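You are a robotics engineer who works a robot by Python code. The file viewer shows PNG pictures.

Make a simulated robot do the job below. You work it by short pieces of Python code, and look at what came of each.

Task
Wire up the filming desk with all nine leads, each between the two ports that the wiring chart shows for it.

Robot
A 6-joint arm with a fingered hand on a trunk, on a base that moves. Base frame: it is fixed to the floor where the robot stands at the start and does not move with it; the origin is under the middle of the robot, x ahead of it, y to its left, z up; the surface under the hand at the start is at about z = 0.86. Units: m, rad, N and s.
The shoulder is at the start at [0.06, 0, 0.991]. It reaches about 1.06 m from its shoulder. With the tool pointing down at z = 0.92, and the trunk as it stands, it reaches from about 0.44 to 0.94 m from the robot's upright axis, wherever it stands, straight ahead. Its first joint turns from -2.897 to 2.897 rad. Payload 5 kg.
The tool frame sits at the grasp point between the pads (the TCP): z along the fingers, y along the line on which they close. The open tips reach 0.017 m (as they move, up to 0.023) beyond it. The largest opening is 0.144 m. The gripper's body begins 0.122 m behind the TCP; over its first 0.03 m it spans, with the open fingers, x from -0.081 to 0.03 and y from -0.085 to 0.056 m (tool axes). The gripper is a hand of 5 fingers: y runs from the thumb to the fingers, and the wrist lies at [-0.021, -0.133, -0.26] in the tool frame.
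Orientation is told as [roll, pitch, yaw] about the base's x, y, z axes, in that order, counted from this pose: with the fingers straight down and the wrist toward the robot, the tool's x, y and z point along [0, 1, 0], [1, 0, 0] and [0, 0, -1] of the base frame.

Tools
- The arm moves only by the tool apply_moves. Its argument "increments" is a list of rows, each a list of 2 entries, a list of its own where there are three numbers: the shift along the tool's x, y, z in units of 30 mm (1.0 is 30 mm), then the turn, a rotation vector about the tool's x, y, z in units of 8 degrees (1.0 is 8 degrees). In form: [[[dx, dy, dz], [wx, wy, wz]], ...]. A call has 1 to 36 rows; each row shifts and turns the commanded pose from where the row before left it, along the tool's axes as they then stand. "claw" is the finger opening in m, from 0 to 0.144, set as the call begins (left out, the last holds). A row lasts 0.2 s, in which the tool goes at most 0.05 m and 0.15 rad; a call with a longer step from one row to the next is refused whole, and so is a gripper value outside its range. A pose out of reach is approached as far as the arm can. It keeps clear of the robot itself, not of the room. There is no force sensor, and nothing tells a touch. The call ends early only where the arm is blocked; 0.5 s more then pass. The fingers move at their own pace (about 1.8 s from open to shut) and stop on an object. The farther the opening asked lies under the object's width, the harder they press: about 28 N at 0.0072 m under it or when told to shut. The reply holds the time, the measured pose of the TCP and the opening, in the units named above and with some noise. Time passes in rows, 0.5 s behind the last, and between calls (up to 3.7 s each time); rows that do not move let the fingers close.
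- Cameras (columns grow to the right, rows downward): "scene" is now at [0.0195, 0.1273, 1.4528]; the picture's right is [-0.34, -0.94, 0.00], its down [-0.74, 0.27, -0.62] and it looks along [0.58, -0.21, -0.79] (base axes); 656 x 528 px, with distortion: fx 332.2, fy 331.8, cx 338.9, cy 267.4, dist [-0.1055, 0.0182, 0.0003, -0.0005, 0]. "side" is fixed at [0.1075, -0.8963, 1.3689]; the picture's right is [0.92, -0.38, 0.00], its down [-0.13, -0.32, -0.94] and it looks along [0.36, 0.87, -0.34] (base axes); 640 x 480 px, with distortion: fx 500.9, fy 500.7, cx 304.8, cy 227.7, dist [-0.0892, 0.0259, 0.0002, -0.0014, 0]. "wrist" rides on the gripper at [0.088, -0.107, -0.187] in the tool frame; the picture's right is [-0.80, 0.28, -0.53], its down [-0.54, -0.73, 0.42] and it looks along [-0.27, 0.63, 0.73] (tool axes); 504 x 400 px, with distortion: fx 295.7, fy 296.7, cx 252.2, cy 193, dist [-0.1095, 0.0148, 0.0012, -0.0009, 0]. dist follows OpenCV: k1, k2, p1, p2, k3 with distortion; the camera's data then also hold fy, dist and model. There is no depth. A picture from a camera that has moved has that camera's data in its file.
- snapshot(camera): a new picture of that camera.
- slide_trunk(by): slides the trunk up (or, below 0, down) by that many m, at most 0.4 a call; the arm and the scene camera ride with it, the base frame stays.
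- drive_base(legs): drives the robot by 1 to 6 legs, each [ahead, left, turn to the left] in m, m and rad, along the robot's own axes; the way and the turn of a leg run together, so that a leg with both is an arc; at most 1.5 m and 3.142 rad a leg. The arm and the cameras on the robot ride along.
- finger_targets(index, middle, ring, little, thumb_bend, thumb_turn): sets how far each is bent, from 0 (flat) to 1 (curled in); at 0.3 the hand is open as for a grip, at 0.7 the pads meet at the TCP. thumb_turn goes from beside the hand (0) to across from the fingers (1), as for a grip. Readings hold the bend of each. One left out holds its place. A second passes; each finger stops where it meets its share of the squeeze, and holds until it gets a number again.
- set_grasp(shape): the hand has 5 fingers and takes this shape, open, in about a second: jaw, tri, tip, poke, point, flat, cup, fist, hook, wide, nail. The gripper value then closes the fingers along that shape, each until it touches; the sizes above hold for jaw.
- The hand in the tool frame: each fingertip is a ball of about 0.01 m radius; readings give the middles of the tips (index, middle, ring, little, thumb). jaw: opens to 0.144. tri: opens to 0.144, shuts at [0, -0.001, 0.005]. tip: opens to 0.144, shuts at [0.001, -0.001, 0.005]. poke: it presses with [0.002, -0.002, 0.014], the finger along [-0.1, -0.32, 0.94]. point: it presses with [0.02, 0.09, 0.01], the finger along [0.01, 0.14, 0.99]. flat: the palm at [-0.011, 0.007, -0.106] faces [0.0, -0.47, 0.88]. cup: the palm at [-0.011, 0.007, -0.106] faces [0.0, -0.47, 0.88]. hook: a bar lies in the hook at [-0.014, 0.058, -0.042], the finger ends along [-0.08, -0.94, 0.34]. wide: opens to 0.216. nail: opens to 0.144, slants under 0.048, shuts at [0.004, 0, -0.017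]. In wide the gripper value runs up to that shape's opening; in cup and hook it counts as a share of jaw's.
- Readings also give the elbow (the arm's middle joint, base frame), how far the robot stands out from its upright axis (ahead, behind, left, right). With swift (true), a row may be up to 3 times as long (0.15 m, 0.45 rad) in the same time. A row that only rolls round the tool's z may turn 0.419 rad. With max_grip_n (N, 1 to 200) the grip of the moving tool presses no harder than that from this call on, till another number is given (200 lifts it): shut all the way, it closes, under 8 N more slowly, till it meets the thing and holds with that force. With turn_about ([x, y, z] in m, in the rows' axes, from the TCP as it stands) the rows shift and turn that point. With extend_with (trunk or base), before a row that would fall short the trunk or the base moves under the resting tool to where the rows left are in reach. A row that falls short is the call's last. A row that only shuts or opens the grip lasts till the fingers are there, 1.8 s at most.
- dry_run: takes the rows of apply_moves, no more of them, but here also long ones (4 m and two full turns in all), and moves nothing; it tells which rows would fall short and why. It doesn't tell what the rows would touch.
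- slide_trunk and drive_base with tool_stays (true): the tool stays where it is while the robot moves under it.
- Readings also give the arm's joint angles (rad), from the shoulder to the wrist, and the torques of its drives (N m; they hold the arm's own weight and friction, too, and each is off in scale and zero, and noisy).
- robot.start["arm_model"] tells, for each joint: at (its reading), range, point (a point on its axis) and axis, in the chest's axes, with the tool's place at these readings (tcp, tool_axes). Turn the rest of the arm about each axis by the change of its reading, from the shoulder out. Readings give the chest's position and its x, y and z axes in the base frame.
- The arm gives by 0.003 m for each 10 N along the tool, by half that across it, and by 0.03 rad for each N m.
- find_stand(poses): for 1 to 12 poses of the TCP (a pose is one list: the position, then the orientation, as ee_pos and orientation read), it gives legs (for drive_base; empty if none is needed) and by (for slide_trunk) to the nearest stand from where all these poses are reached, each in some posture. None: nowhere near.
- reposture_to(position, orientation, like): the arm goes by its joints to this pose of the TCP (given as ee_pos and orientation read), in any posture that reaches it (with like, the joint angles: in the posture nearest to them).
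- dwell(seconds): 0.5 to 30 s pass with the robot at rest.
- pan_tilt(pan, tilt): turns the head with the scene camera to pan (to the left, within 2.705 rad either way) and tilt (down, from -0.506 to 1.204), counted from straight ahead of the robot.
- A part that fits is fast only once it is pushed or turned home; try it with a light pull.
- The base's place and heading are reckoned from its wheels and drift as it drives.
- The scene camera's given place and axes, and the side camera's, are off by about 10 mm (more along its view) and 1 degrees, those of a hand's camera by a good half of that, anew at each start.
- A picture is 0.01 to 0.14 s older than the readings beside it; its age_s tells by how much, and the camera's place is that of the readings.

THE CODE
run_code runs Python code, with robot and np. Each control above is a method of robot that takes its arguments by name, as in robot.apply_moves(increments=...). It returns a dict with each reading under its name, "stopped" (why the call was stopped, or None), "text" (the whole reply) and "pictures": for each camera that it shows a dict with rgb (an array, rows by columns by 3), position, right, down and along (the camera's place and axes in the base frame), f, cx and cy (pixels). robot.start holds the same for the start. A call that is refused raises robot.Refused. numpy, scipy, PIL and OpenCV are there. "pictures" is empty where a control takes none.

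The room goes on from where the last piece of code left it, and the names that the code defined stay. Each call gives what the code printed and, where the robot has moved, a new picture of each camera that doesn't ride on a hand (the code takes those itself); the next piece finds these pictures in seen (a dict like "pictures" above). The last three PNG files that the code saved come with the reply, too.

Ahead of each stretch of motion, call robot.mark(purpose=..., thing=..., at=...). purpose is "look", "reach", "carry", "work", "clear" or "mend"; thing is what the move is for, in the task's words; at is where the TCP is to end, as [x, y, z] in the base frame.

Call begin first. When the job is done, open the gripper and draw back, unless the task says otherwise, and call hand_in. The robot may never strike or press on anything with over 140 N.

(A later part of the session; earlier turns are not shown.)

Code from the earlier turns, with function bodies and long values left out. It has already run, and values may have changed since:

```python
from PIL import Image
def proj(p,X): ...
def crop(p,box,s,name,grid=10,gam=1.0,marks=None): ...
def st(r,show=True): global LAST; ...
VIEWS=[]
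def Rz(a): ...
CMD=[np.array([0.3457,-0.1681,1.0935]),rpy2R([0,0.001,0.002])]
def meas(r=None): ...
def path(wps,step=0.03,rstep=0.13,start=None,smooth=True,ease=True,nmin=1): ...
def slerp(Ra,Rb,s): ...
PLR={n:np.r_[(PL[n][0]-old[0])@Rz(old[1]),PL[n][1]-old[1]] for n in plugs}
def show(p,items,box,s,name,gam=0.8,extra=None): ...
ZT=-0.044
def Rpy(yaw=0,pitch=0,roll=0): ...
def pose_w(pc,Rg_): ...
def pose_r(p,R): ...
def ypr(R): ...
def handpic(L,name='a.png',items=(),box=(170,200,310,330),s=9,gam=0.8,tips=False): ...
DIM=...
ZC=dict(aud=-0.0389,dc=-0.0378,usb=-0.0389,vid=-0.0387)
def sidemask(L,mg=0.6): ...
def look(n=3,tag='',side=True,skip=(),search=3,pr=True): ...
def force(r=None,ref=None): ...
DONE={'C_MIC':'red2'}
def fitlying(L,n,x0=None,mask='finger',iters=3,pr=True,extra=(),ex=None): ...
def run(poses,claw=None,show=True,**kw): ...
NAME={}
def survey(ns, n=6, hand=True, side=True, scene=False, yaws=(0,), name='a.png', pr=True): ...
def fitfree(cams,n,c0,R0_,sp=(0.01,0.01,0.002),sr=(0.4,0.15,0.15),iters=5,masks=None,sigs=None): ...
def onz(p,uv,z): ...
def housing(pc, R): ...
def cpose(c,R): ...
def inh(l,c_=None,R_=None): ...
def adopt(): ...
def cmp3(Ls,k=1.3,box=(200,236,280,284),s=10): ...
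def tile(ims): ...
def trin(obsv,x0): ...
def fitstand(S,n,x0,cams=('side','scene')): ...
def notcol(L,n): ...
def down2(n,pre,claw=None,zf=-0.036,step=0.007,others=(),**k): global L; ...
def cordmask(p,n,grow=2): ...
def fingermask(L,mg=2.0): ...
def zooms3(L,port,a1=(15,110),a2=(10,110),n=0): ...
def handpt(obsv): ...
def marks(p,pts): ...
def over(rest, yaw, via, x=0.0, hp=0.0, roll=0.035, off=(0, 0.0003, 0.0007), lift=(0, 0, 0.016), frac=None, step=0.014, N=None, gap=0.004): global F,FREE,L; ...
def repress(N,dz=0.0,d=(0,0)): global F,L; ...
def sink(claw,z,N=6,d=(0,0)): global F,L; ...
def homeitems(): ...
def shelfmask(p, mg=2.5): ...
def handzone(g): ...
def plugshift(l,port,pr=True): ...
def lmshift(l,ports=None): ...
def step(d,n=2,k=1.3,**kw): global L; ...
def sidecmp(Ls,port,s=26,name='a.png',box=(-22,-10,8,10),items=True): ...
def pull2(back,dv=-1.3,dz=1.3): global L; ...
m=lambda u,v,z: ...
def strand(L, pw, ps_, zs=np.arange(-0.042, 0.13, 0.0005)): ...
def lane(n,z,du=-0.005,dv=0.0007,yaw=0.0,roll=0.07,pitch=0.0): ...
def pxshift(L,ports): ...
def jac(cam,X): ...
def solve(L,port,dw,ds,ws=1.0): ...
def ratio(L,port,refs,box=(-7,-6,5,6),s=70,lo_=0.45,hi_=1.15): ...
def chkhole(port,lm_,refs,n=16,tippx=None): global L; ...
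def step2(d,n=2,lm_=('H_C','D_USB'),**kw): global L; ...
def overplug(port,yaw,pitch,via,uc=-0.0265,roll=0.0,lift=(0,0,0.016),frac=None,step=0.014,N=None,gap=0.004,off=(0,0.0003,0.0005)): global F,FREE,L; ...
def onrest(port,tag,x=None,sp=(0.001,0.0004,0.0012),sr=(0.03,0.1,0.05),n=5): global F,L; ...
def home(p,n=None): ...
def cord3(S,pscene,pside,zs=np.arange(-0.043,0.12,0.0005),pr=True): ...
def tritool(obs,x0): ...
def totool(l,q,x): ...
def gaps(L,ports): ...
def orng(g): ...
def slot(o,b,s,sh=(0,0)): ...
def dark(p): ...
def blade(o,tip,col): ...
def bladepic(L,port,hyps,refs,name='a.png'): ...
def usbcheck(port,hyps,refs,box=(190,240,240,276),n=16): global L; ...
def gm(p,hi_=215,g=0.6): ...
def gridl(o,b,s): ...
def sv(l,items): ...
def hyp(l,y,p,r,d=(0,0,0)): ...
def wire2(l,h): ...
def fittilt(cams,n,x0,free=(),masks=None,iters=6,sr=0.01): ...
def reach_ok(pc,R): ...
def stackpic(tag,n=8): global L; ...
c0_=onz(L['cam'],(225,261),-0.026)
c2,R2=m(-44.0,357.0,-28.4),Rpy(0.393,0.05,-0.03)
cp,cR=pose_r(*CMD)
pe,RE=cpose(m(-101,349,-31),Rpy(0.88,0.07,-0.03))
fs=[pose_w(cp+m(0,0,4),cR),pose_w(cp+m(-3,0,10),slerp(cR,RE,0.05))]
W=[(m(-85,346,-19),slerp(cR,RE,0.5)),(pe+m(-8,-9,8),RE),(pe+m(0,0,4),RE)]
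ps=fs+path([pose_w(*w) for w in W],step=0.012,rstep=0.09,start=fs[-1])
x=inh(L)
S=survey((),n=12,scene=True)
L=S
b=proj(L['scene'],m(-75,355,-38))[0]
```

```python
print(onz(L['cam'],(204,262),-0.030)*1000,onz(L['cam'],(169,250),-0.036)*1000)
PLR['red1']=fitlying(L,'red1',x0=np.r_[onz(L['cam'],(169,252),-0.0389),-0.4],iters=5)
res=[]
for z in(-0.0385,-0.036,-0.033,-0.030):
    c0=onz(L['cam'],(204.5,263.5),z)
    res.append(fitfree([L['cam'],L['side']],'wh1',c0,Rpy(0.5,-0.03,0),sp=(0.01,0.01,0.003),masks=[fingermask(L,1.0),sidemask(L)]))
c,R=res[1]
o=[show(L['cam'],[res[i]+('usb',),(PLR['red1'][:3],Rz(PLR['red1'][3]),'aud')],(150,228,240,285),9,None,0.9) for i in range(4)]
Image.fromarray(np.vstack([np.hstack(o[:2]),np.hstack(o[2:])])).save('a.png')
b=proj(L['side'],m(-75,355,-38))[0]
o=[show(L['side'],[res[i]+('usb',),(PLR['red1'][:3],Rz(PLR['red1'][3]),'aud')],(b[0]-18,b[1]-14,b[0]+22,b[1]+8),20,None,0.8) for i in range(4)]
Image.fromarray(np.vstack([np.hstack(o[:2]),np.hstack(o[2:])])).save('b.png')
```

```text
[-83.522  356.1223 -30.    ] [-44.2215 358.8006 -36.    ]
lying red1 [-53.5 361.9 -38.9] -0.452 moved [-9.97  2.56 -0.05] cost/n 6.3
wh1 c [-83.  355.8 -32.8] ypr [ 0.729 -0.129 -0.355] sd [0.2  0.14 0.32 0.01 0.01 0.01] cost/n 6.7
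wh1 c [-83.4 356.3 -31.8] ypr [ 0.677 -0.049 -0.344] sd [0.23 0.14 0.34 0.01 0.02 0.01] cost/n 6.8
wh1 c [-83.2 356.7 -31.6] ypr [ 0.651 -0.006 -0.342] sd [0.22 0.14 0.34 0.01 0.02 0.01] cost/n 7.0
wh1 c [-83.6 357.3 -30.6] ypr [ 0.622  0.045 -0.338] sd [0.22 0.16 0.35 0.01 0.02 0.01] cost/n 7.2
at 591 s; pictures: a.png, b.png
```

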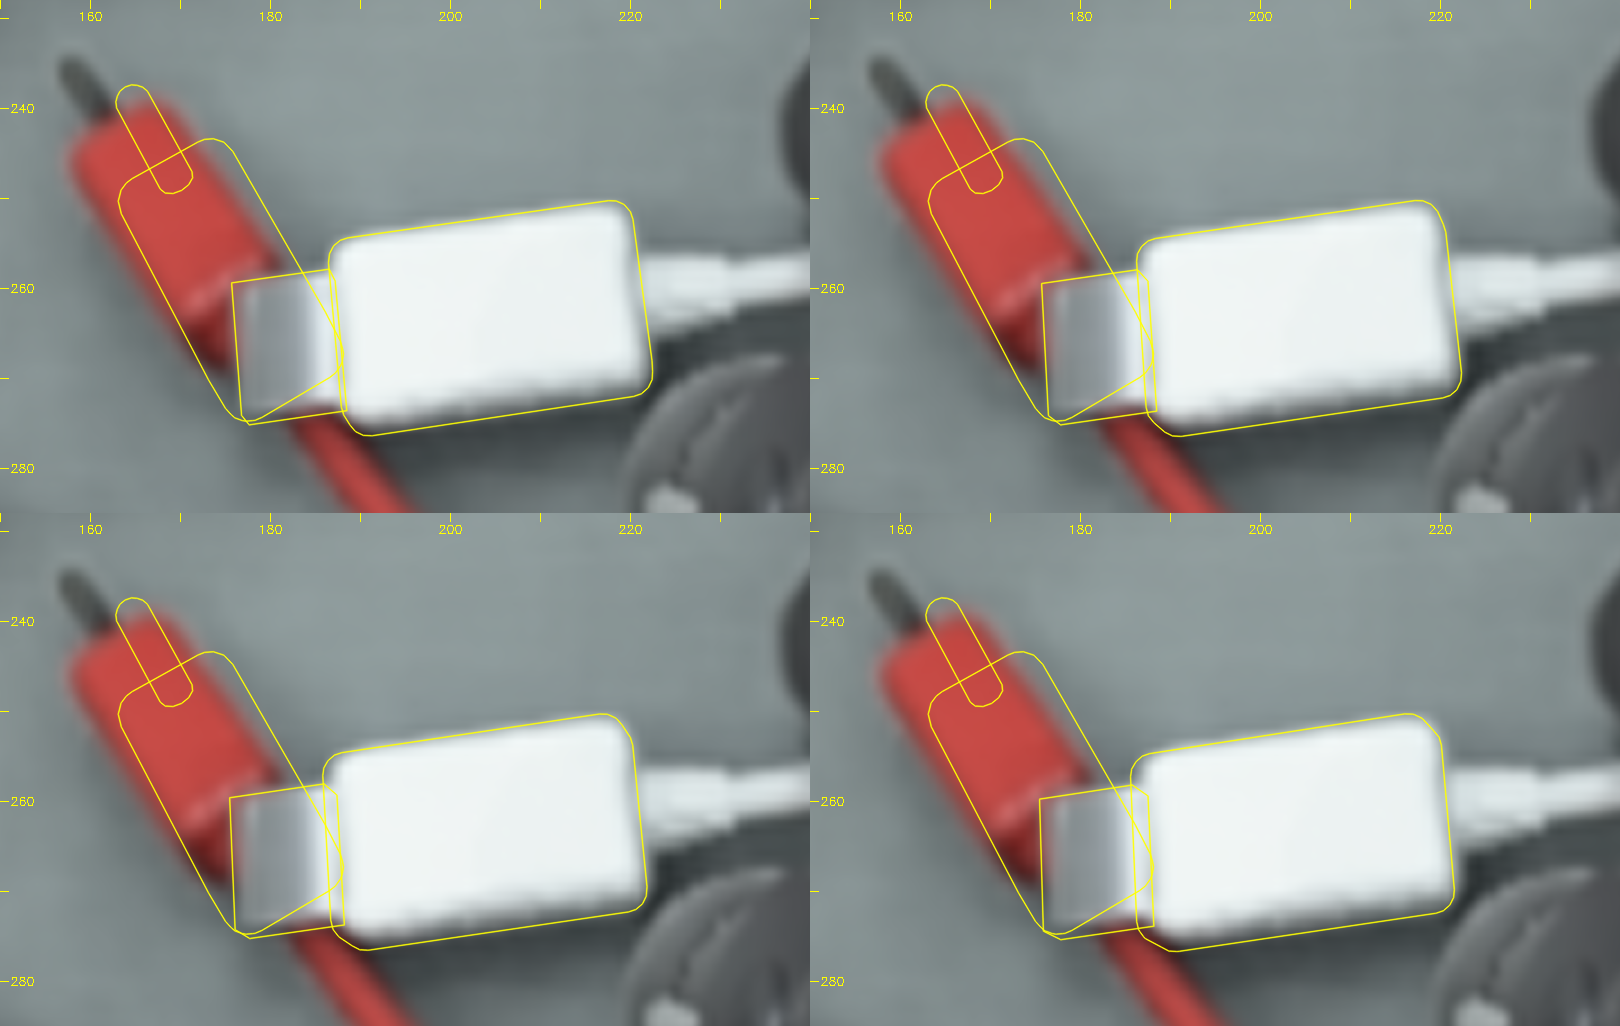

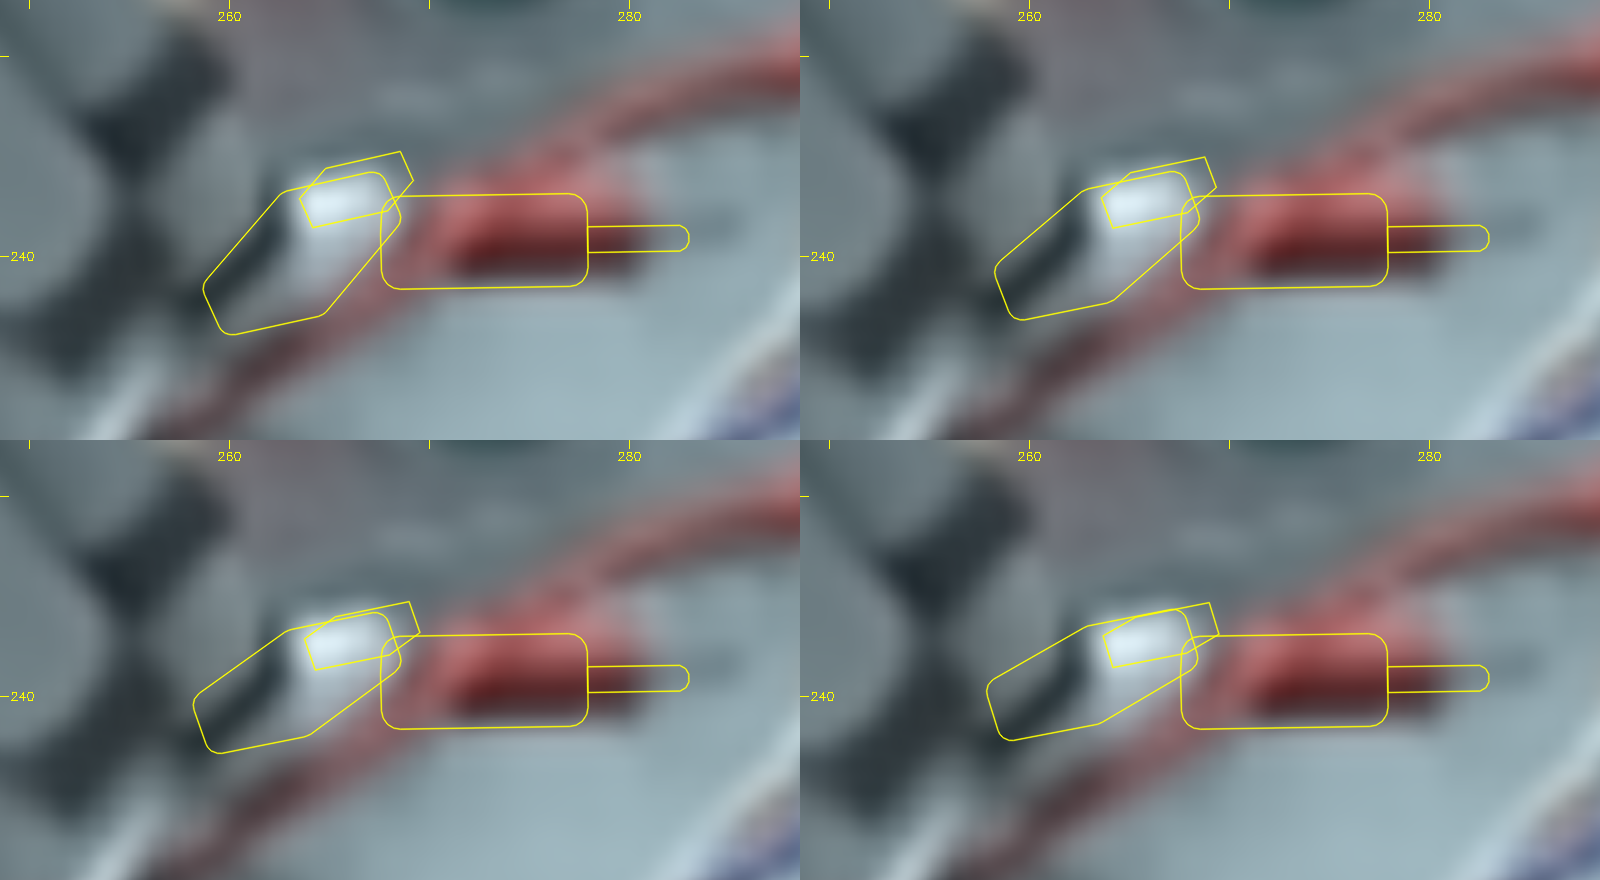

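```python
PLR['red1']=fitlying(L,'red1',x0=np.r_[m(-46.5,358.3,-38.9),-0.45],iters=3,ex=lambda g:(g[...,0]>174)&(g[...,1]>255))
WH=res[1];L0=L
c,R=WH;yw=0.63
pc=c+Rz(0.66)@m(-6,0.3,0);pc[2]=-0.030;Rh=Rpy(yw,0.0,-0.10)
print(pc*1000,housing(pc,Rh))
robot.mark(purpose='mend',thing='white plug (slipped out of the pinch; grip it again)',at=pose_w(pc,Rh)[0].tolist())
cp,cR=pose_r(*CMD)
W=[(m(-106,347,-27.5),slerp(cR,Rh,0.45)),(m(-96,349,-28.5),slerp(cR,Rh,0.85)),(pc,Rh)]
ps=path([pose_w(*w) for w in W],step=0.007,rstep=0.08);print(len(ps),min(housing(*pose_r(*p)) for p in ps))
FREE=LAST
run(ps,claw=0.026,max_grip_n=20,show=False)
L=look(8,'wh1 open',skip=tuple(DONE));print(force(),(L['tips']*1000).round(1).tolist())
WH=fitfree([L['cam'],L['side']],'wh1',c,R,sp=(0.01,0.01,0.003),masks=[fingermask(L,1.0),sidemask(L)])
print('tips in plug frame',(((L['tips']-WH[0])@WH[1])*1000).round(1).tolist())
o=[show(L['cam'],x,(185,215,285,300),8,None,0.9) for x in([],[WH+('usb',),(PLR['red1'][:3],Rz(PLR['red1'][3]),'aud')])]
Image.fromarray(np.hstack(o)).save('a.png')
b=proj(L['side'],m(-75,355,-38))[0]
o=[show(L['side'],x,(b[0]-22,b[1]-18,b[0]+28,b[1]+14),16,None,0.8) for x in([],[WH+('usb',),(PLR['red1'][:3],Rz(PLR['red1'][3]),'aud')])]
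Image.fromarray(np.hstack(o)).save('b.png')
```

```text
lying red1 [-36.8 350.1 -38.9] -0.248 moved [ 9.66 -8.16  0.2 ] cost/n 0.6
[-88.3196 352.8725 -30.    ] 176.1
7 159.1
look wh1 open 2 ports; pinch [-87.5 352.2 -28.5] ypr [ 0.635  0.    -0.102] | vs cmd [ 0.8 -0.7  1.5] [ 0.005 -0.001 -0.002] tipdist 46.5
[-2.  -0.7  1.3] [[-73.9, 333.5, -24.8], [-99.8, 371.4, -32.2]]
wh1 c [-87.  357.3 -29.1] ypr [ 0.772 -0.231  0.024] sd [0.28 0.14 0.36 0.   0.01 0.01] cost/n 17.1
tips in plug frame [[-6.0, -26.0, 6.5], [-0.1, 19.0, -3.6]]
at 592 s; pictures: scene, side, a.png, b.png
```

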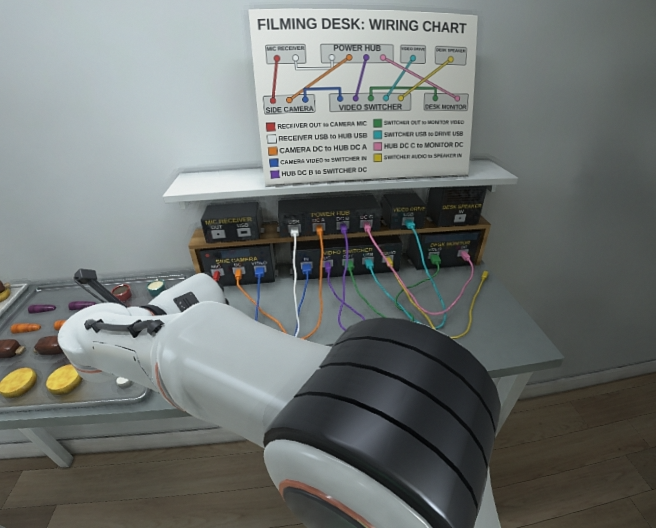

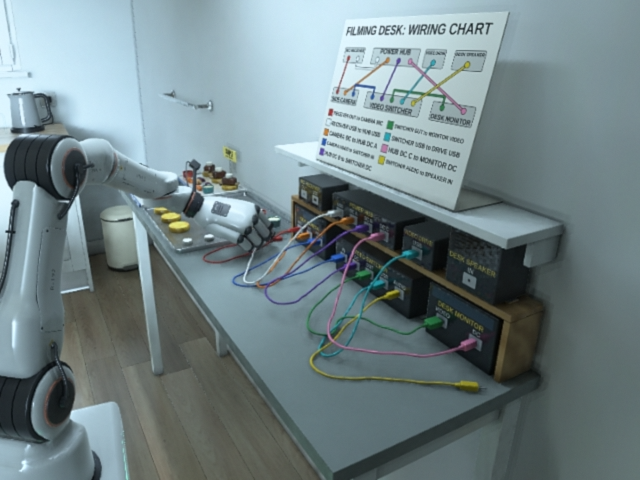

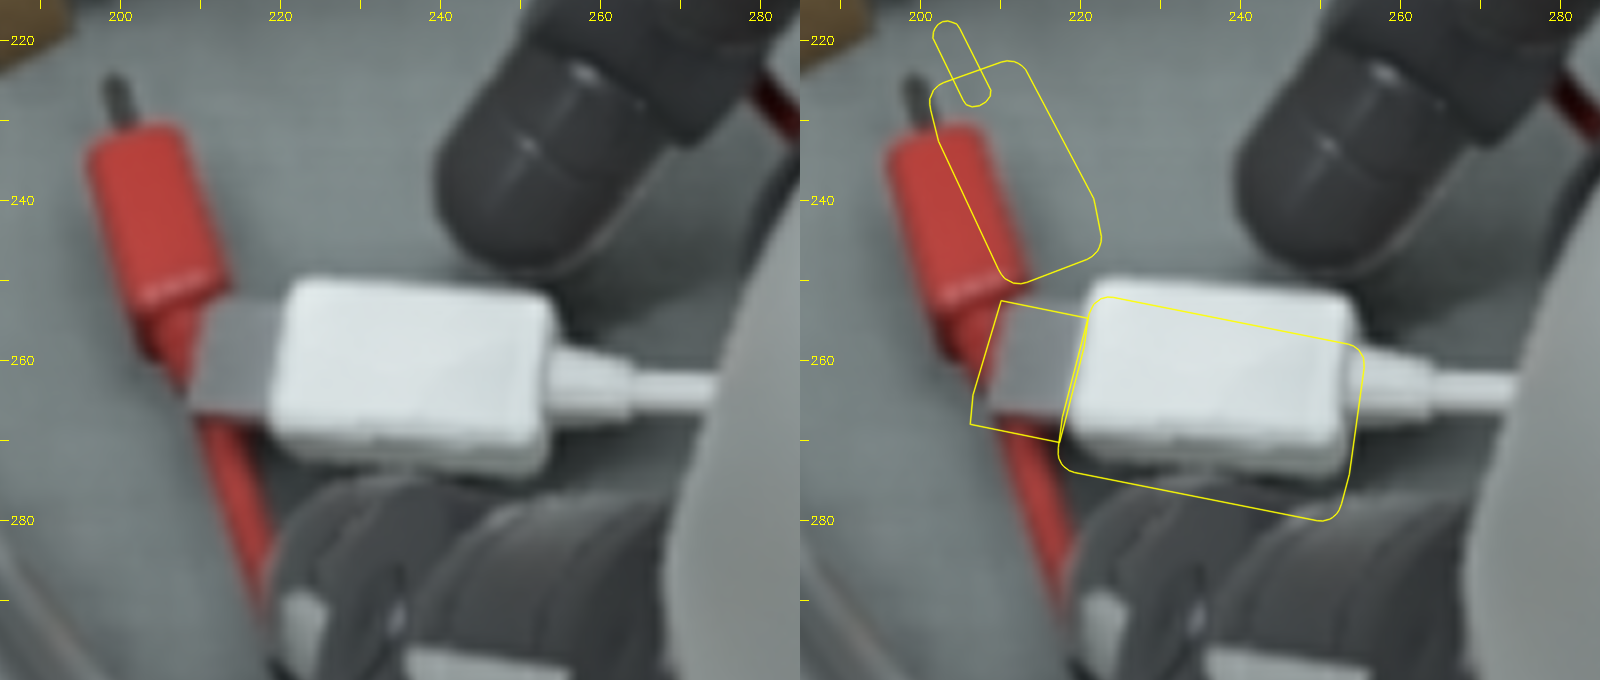

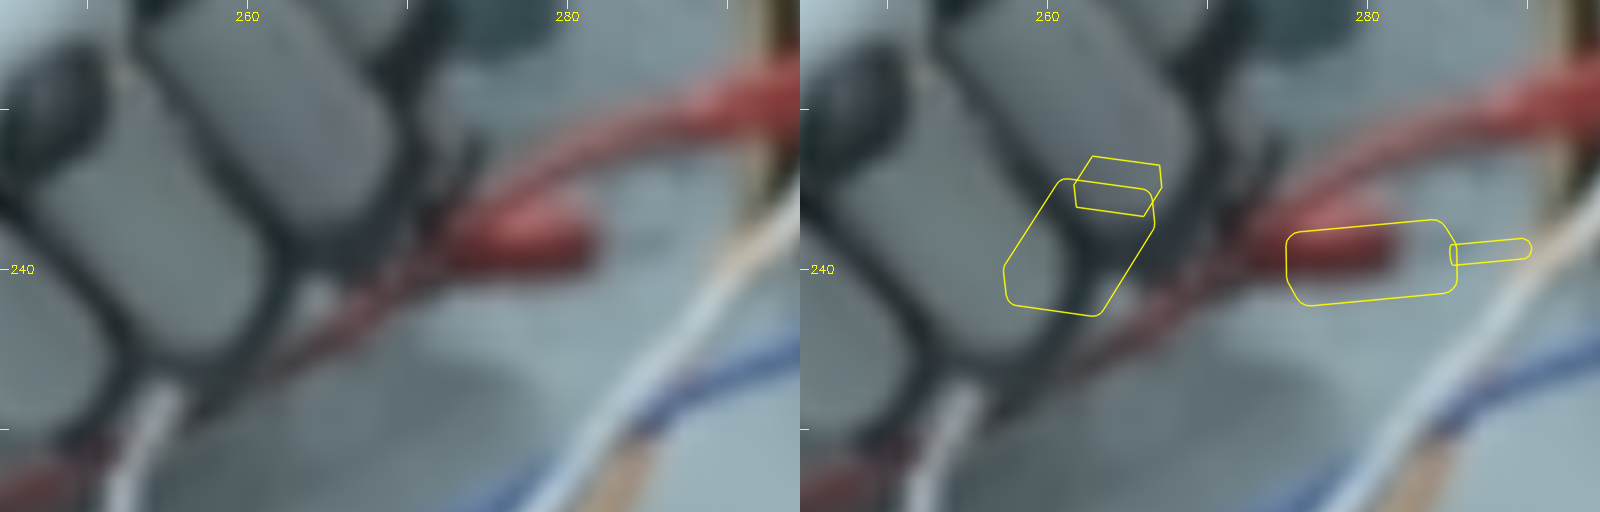

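```python
L1=L
res=[]
for z,rl in((-0.037,-0.1),(-0.0345,-0.1),(-0.032,-0.1)):
    c0=onz(L['cam'],(236.5,262),z)
    res.append(fitfree([L['cam']],'wh1',c0,Rpy(0.85,-0.03,rl),sp=(0.01,0.01,0.0005),masks=[fingermask(L,0.5)]))
    print('  tips in plug frame',(((L['tips']-res[-1][0])@res[-1][1])*1000).round(1).tolist())
res.append(fitfree([L['cam']],'wh1',c0,Rpy(0.85,-0.03,rl),sp=(0.01,0.01,0.01),masks=[fingermask(L,0.5)]))
print(onz(L['cam'],(199,224.5),-0.0389)*1000,onz(L['cam'],(205,243.5),-0.0389)*1000,onz(L0['cam'],(157.5,234.5),-0.0389)*1000,onz(L0['cam'],(169.5,252.5),-0.0389)*1000)
o=[show(L['cam'],[res[i]+('usb',)],(190,235,280,290),9,None,0.9) for i in range(4)]
Image.fromarray(np.vstack([np.hstack(o[:2]),np.hstack(o[2:])])).save('a.png')
print(list(VIEWS[L['i']]['ob']))
```

```text
wh1 c [-78.4 351.6 -36.4] ypr [ 0.791 -0.056 -0.288] sd [0.3  0.16 0.38 0.01 0.02 0.01] cost/n 6.9
  tips in plug frame [[-9.0, -18.7, 7.1], [-0.7, 26.7, 12.3]]
wh1 c [-80.2 352.5 -34.1] ypr [ 0.783 -0.042 -0.272] sd [0.3  0.16 0.38 0.01 0.01 0.01] cost/n 6.9
  tips in plug frame [[-8.5, -19.9, 4.5], [-0.5, 25.7, 9.2]]
wh1 c [-81.9 353.4 -31.9] ypr [ 0.77  -0.021 -0.259] sd [0.3  0.15 0.38 0.01 0.01 0.01] cost/n 7.2
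  tips in plug frame [[-7.9, -21.1, 1.9], [-0.4, 24.6, 6.2]]
wh1 c [-82.5 353.7 -31.1] ypr [ 0.766 -0.016 -0.255] sd [0.4  0.21 0.52 0.01 0.01 0.01] cost/n 7.3
[-15.1661 350.8582 -38.9   ] [-40.541  359.6959 -38.9   ] [-19.7901 349.7582 -38.9   ] [-44.2627 359.5595 -38.9   ]
['R_OUT', 'R_USB']
at 592 s; pictures: a.png
```

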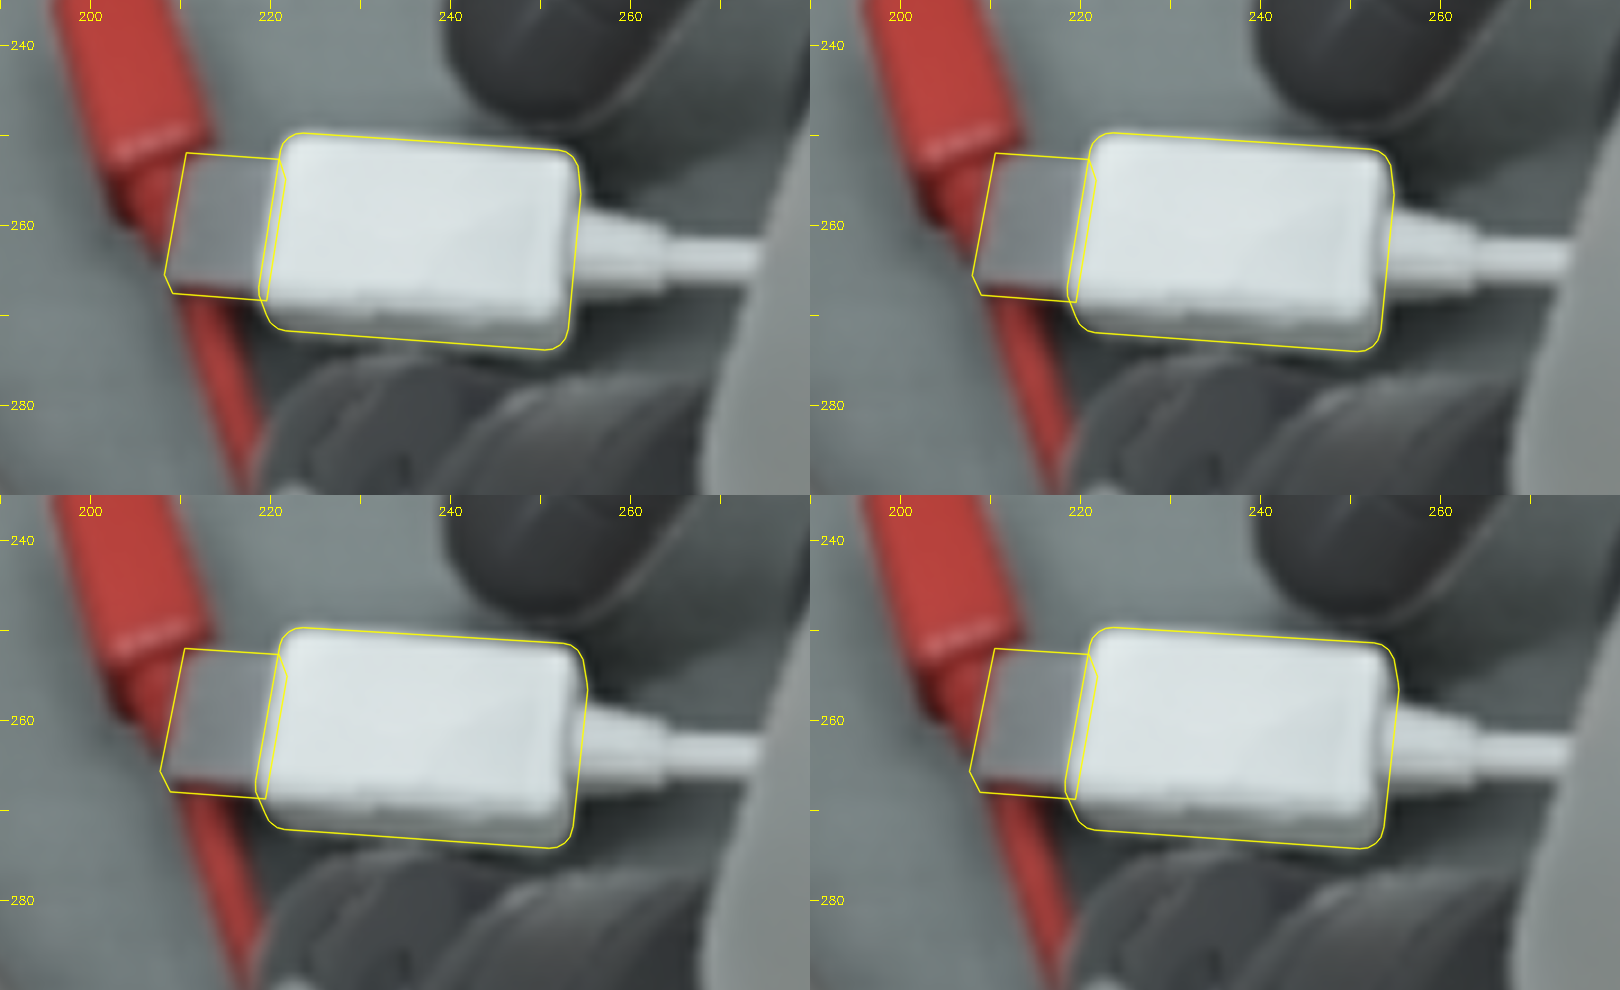

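```python
c=m(-80.6,352.7,-33.6)
pc=c+Rz(0.78)@m(-6.3,0.3,0);pc[2]=-0.0333;Rh=Rpy(0.785,-0.02,-0.03)
ps=path([pose_w(pc,Rh)],step=0.004,rstep=0.07);print(len(ps))
run(ps,show=False)
L=look(8,'wh1 open',skip=tuple(DONE));print(force(),(L['tips']*1000).round(1).tolist(),list(VIEWS[L['i']]['ob']))
res=[]
for z in(-0.036,-0.0335):
    res.append(fitfree([L['cam']],'wh1',np.r_[c[:2],z]+(z+0.0336)*np.array([-0.7,0.35,0]),Rpy(0.78,-0.04,-0.25),sp=(0.01,0.01,0.0004),masks=[fingermask(L,0.5)]))
    print('  tips in level plug frame',(((L['tips']-res[-1][0])@Rz(ypr(res[-1][1])[0]))*1000).round(1).tolist())
o=[show(L['cam'],x,(185,215,285,300),8,None,0.9) for x in([],[res[1]+('usb',)])]
Image.fromarray(np.hstack(o)).save('a.png')
b=proj(L['side'],m(-75,355,-38))[0]
o=[show(L['side'],x,(b[0]-22,b[1]-24,b[0]+38,b[1]+14),13,None,0.8) for x in([],[res[1]+('usb',)])]
Image.fromarray(np.hstack(o)).save('b.png')
```

```text
4
look wh1 open 2 ports; pinch [-84.3 348.6 -30.3] ypr [ 0.795 -0.025 -0.031] | vs cmd [1.  0.2 3. ] [ 0.01  -0.004  0.003] tipdist 48.5
[ 0.  -0.4 -1.3] [[-66.4, 330.7, -28.1], [-99.6, 365.8, -32.3]] ['R_OUT', 'R_USB']
wh1 c [-78.4 350.8 -36.1] ypr [ 0.877 -0.08  -0.122] sd [0.27 0.08 0.35 0.01 0.01 0.01] cost/n 5.9
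  tips in level plug frame [[-7.9, -22.1, 7.9], [-2.1, 25.9, 3.8]]
wh1 c [-80.1 351.3 -33.9] ypr [ 0.867 -0.066 -0.107] sd [0.27 0.08 0.35 0.   0.01 0.01] cost/n 6.0
  tips in level plug frame [[-6.9, -23.7, 5.8], [-1.6, 24.3, 1.6]]
at 594 s; pictures: scene, side, a.png, b.png
```

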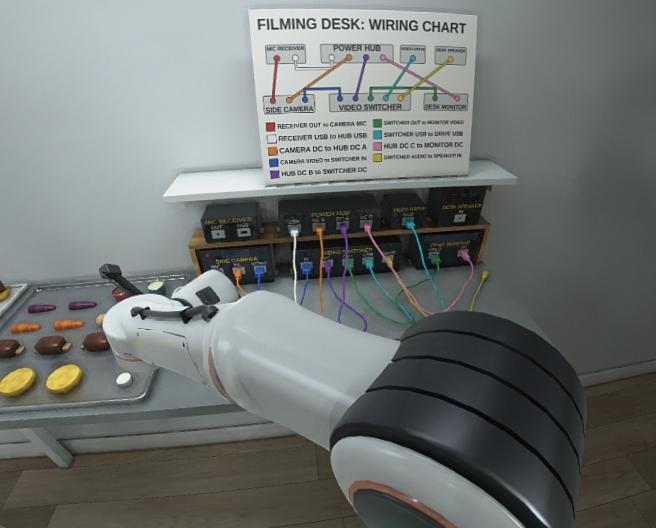

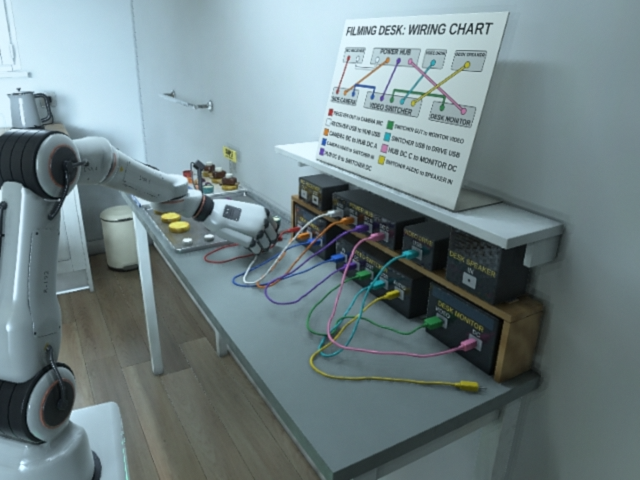

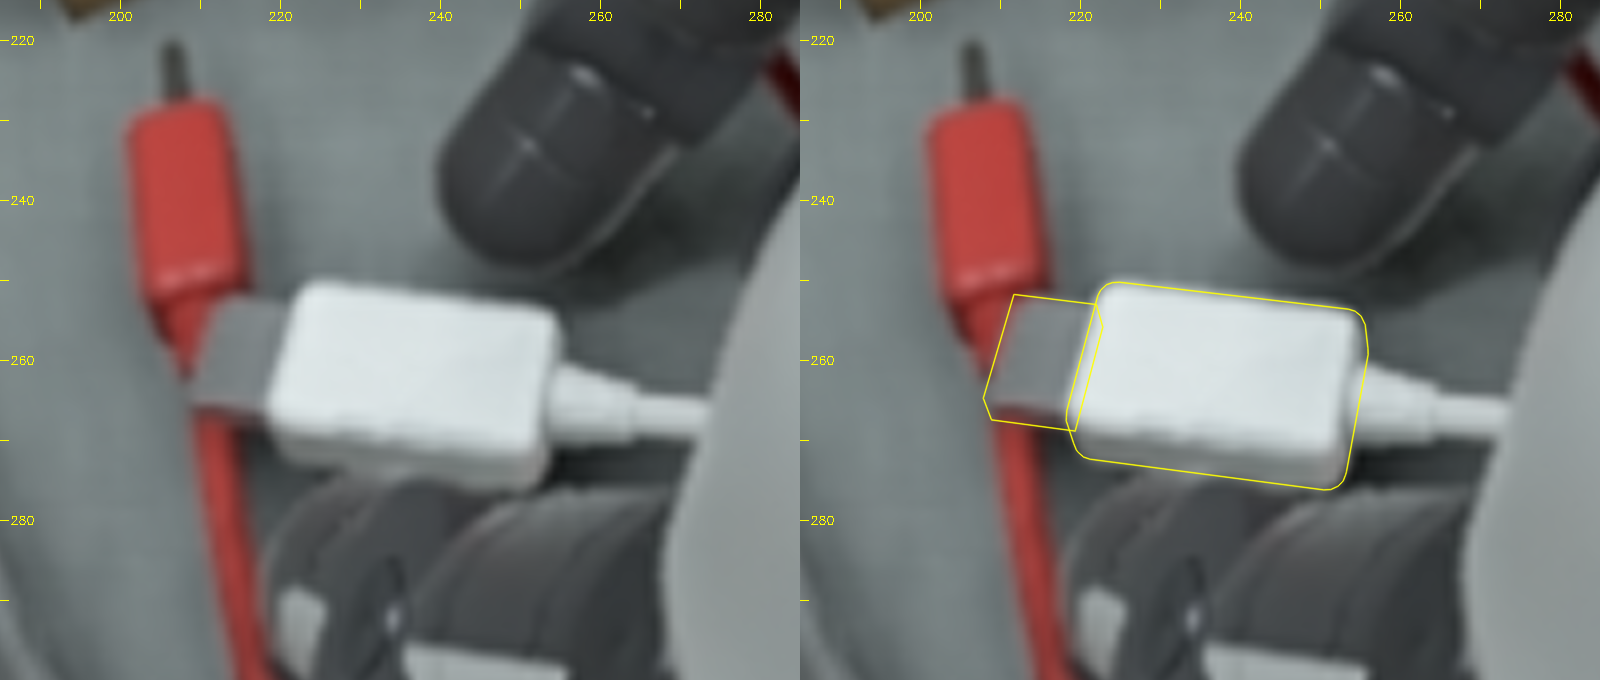

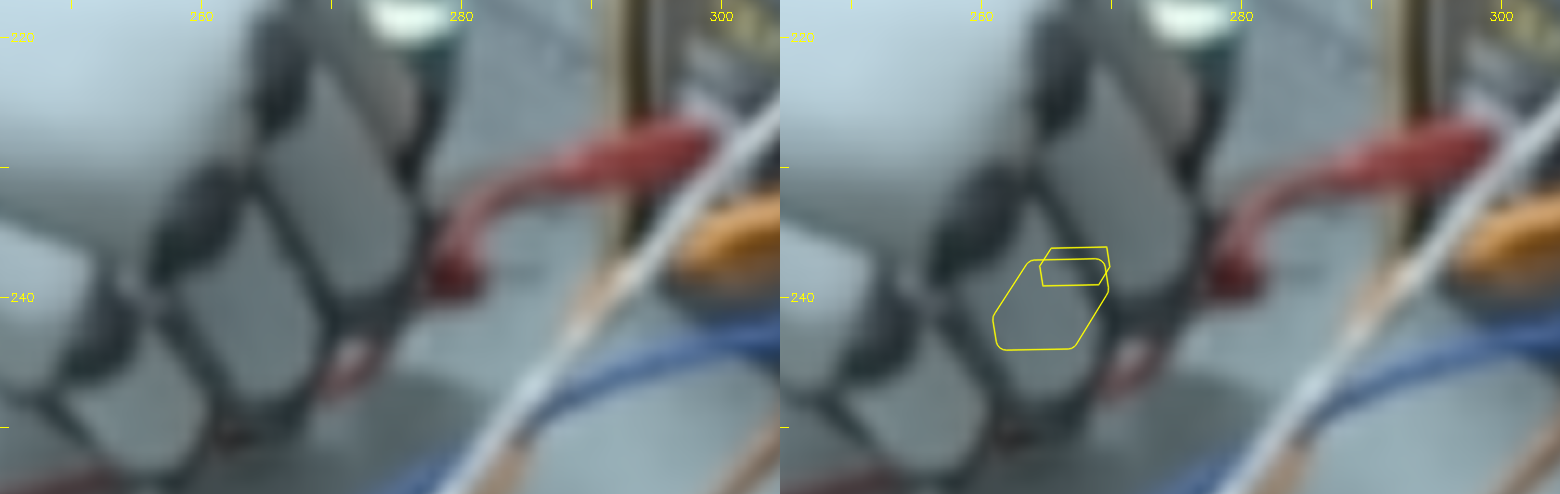

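```python
print((pose_r(*meas())[0]*1000).round(1),LAST['fingertips'][0],LAST['fingertips'][4])
c=m(-79.5,351.1,-34.7)
pc=c+Rz(0.87)@m(-7.2,0.9,0)-m(0.7,0,0);pc[2]=-0.0345;Rh=Rpy(0.85,-0.02,0.06)
ps=path([pose_w(pc,Rh)],step=0.004,rstep=0.07);print(len(ps))
run(ps,show=False)
L=look(8,'wh1 open',skip=tuple(DONE));print(force(),(L['tips']*1000).round(1).tolist(),list(VIEWS[L['i']]['ob']),(pose_r(*meas())[0]*1000).round(1))
res=[]
for z in(-0.0365,-0.034):
    res.append(fitfree([L['cam']],'wh1',np.r_[c[:2],z]+(z+0.0347)*np.array([-0.7,0.35,0]),Rpy(0.87,-0.07,-0.1),sp=(0.01,0.01,0.0004),masks=[fingermask(L,0.5)]))
    print('  tips in level plug frame',(((L['tips']-res[-1][0])@Rz(ypr(res[-1][1])[0]))*1000).round(1).tolist())
o=[show(L['cam'],x,(185,215,285,300),8,None,0.9) for x in([],[res[1]+('usb',)])]
Image.fromarray(np.hstack(o)).save('a.png')
b=proj(L['side'],m(-75,355,-38))[0]
o=[show(L['side'],x,(b[0]-22,b[1]-24,b[0]+38,b[1]+14),13,None,0.8) for x in([],[res[1]+('usb',)])]
Image.fromarray(np.hstack(o)).save('b.png')
```

```text
[-84.9 348.2 -29.8] [0.0007, 0.0244, 0.0058] [0.0002, -0.0241, 0.0052]
2
look wh1 open 1 ports; pinch [-83.6 346.6 -32.9] ypr [ 0.856 -0.022  0.062] | vs cmd [2.  0.4 1.6] [0.006 0.    0.003] tipdist 47.9
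[-0.9  0.8 -1.2] [[-66.4, 330.1, -32.4], [-101.2, 363.0, -31.9]] ['R_OUT'] [-85.2 346.8 -32.6]
wh1 c [-76.8 350.  -36.5] ypr [ 0.891 -0.081 -0.054] sd [0.23 0.05 0.34 0.01 0.01 0.01] cost/n 6.4
  tips in level plug frame [[-9.0, -20.6, 4.1], [-5.3, 27.1, 4.7]]
wh1 c [-78.4 350.2 -34.2] ypr [ 0.884 -0.062 -0.042] sd [0.22 0.05 0.33 0.   0.01 0.01] cost/n 6.6
  tips in level plug frame [[-8.0, -22.0, 1.8], [-4.6, 25.8, 2.3]]
at 595 s; pictures: scene, side, a.png, b.png
```

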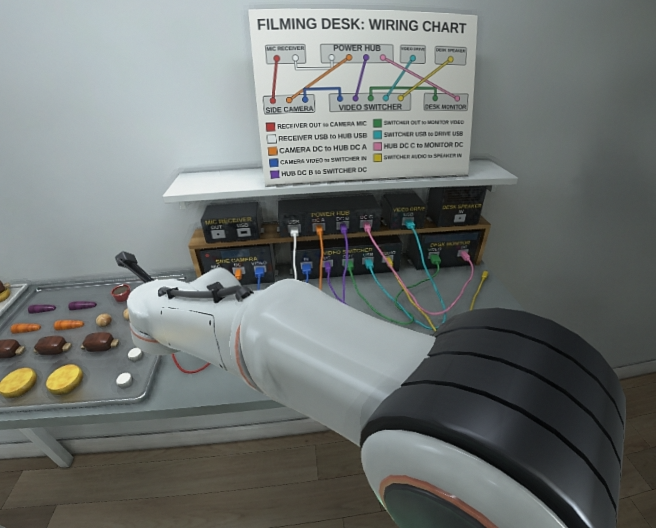

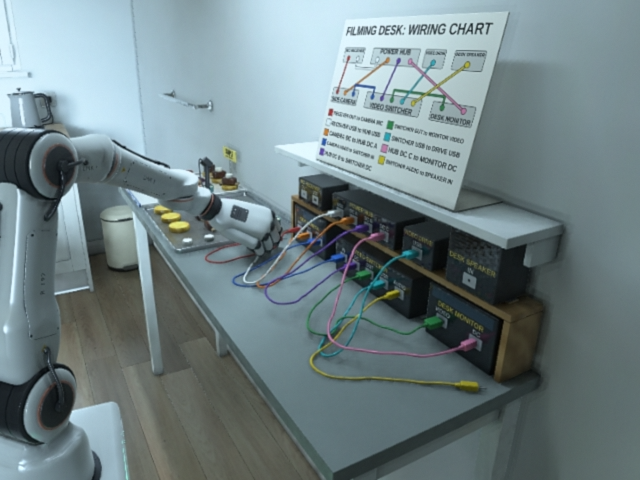

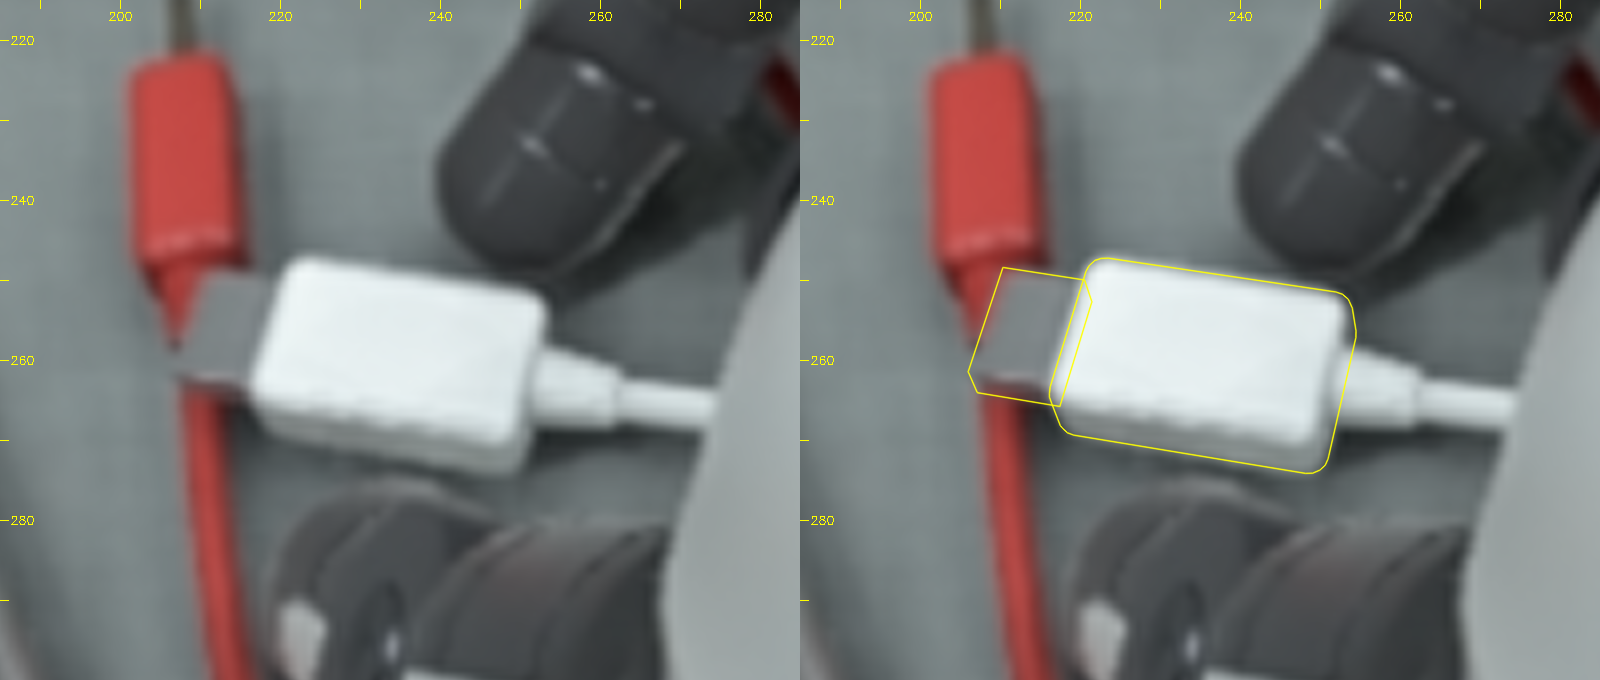

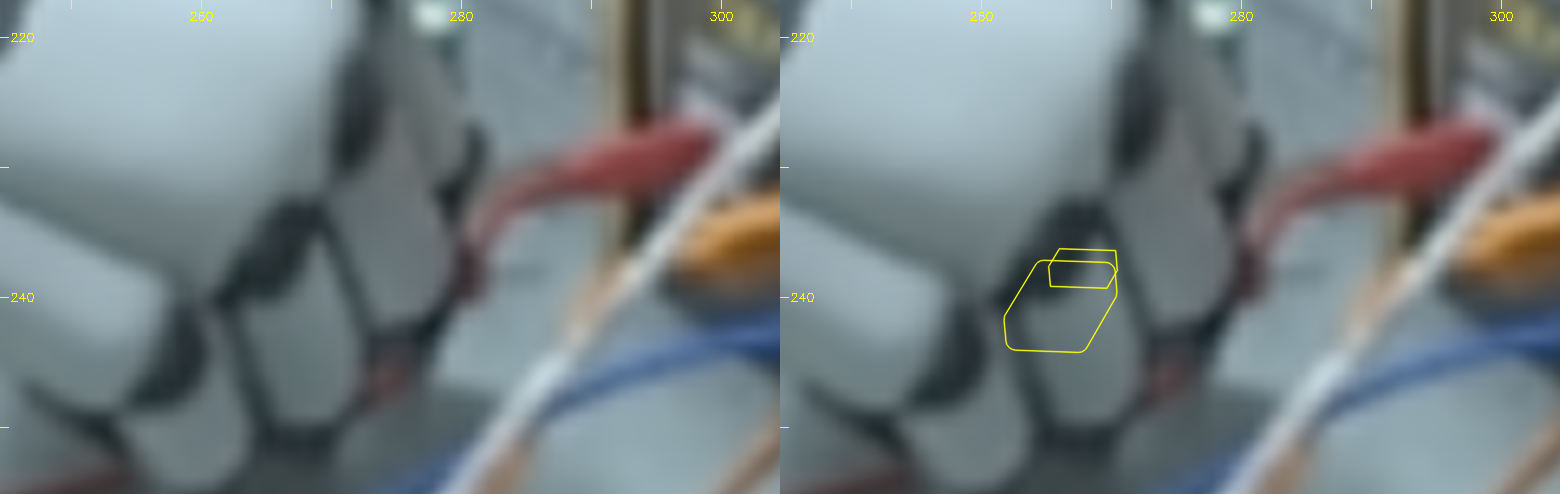

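```python
cp,cR=pose_r(*CMD)
run([pose_w(cp+Rz(0.87)@m(0,-0.8,0),cR)],claw=0.0,max_grip_n=4,show=False)
L=look(10,'wh1 shut',skip=tuple(DONE));print(force(),(L['tips']*1000).round(1).tolist(),list(VIEWS[L['i']]['ob']),LAST['gripper_width'],LAST['fingertips'][0],LAST['fingertips'][4])
res=[]
for z in(-0.038,-0.036,-0.034):
    res.append(fitfree([L['cam']],'wh1',np.r_[-0.078,0.351,z]+(z+0.0347)*np.array([-0.7,0.35,0]),Rpy(0.87,-0.07,-0.05),sp=(0.01,0.01,0.0002),masks=[fingermask(L,0.5)]))
    print('  tips in plug frame',(((L['tips']-res[-1][0])@res[-1][1])*1000).round(1).tolist())
o=[show(L['cam'],x,(195,225,275,295),10,None,0.9) for x in([],[res[1]+('usb',)])]
Image.fromarray(np.hstack(o)).save('a.png')
```

```text
look wh1 shut 1 ports; pinch [-84.1 346.7 -32.9] ypr [ 0.853 -0.02   0.063] | vs cmd [0.8 1.1 1.6] [0.003 0.002 0.002] tipdist 33.7
[-0.3  1.  -1.2] [[-71.2, 336.2, -34.1], [-96.1, 358.7, -32.1]] ['R_OUT'] 0.0091 [0.0003, 0.0156, 0.0068] [0.0007, -0.018, 0.0046]
wh1 c [-76.7 351.3 -38.1] ypr [ 0.922 -0.236  0.425] sd [0.14 0.05 0.2  0.   0.01 0.01] cost/n 5.6
  tips in plug frame [[-7.5, -9.9, 10.9], [-4.2, 21.2, -1.7]]
wh1 c [-78.9 351.9 -36. ] ypr [ 0.9   -0.088 -0.092] sd [0.14 0.05 0.19 0.01 0.02 0.01] cost/n 5.7
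  tips in plug frame [[-7.3, -16.0, 1.1], [-5.0, 17.2, 6.0]]
wh1 c [-80.3 352.1 -34.1] ypr [ 0.889 -0.069 -0.083] sd [0.14 0.05 0.19 0.01 0.01 0.01] cost/n 5.9
  tips in plug frame [[-6.6, -17.0, -1.0], [-4.7, 16.3, 3.7]]
at 596 s; pictures: scene, side, a.png
```

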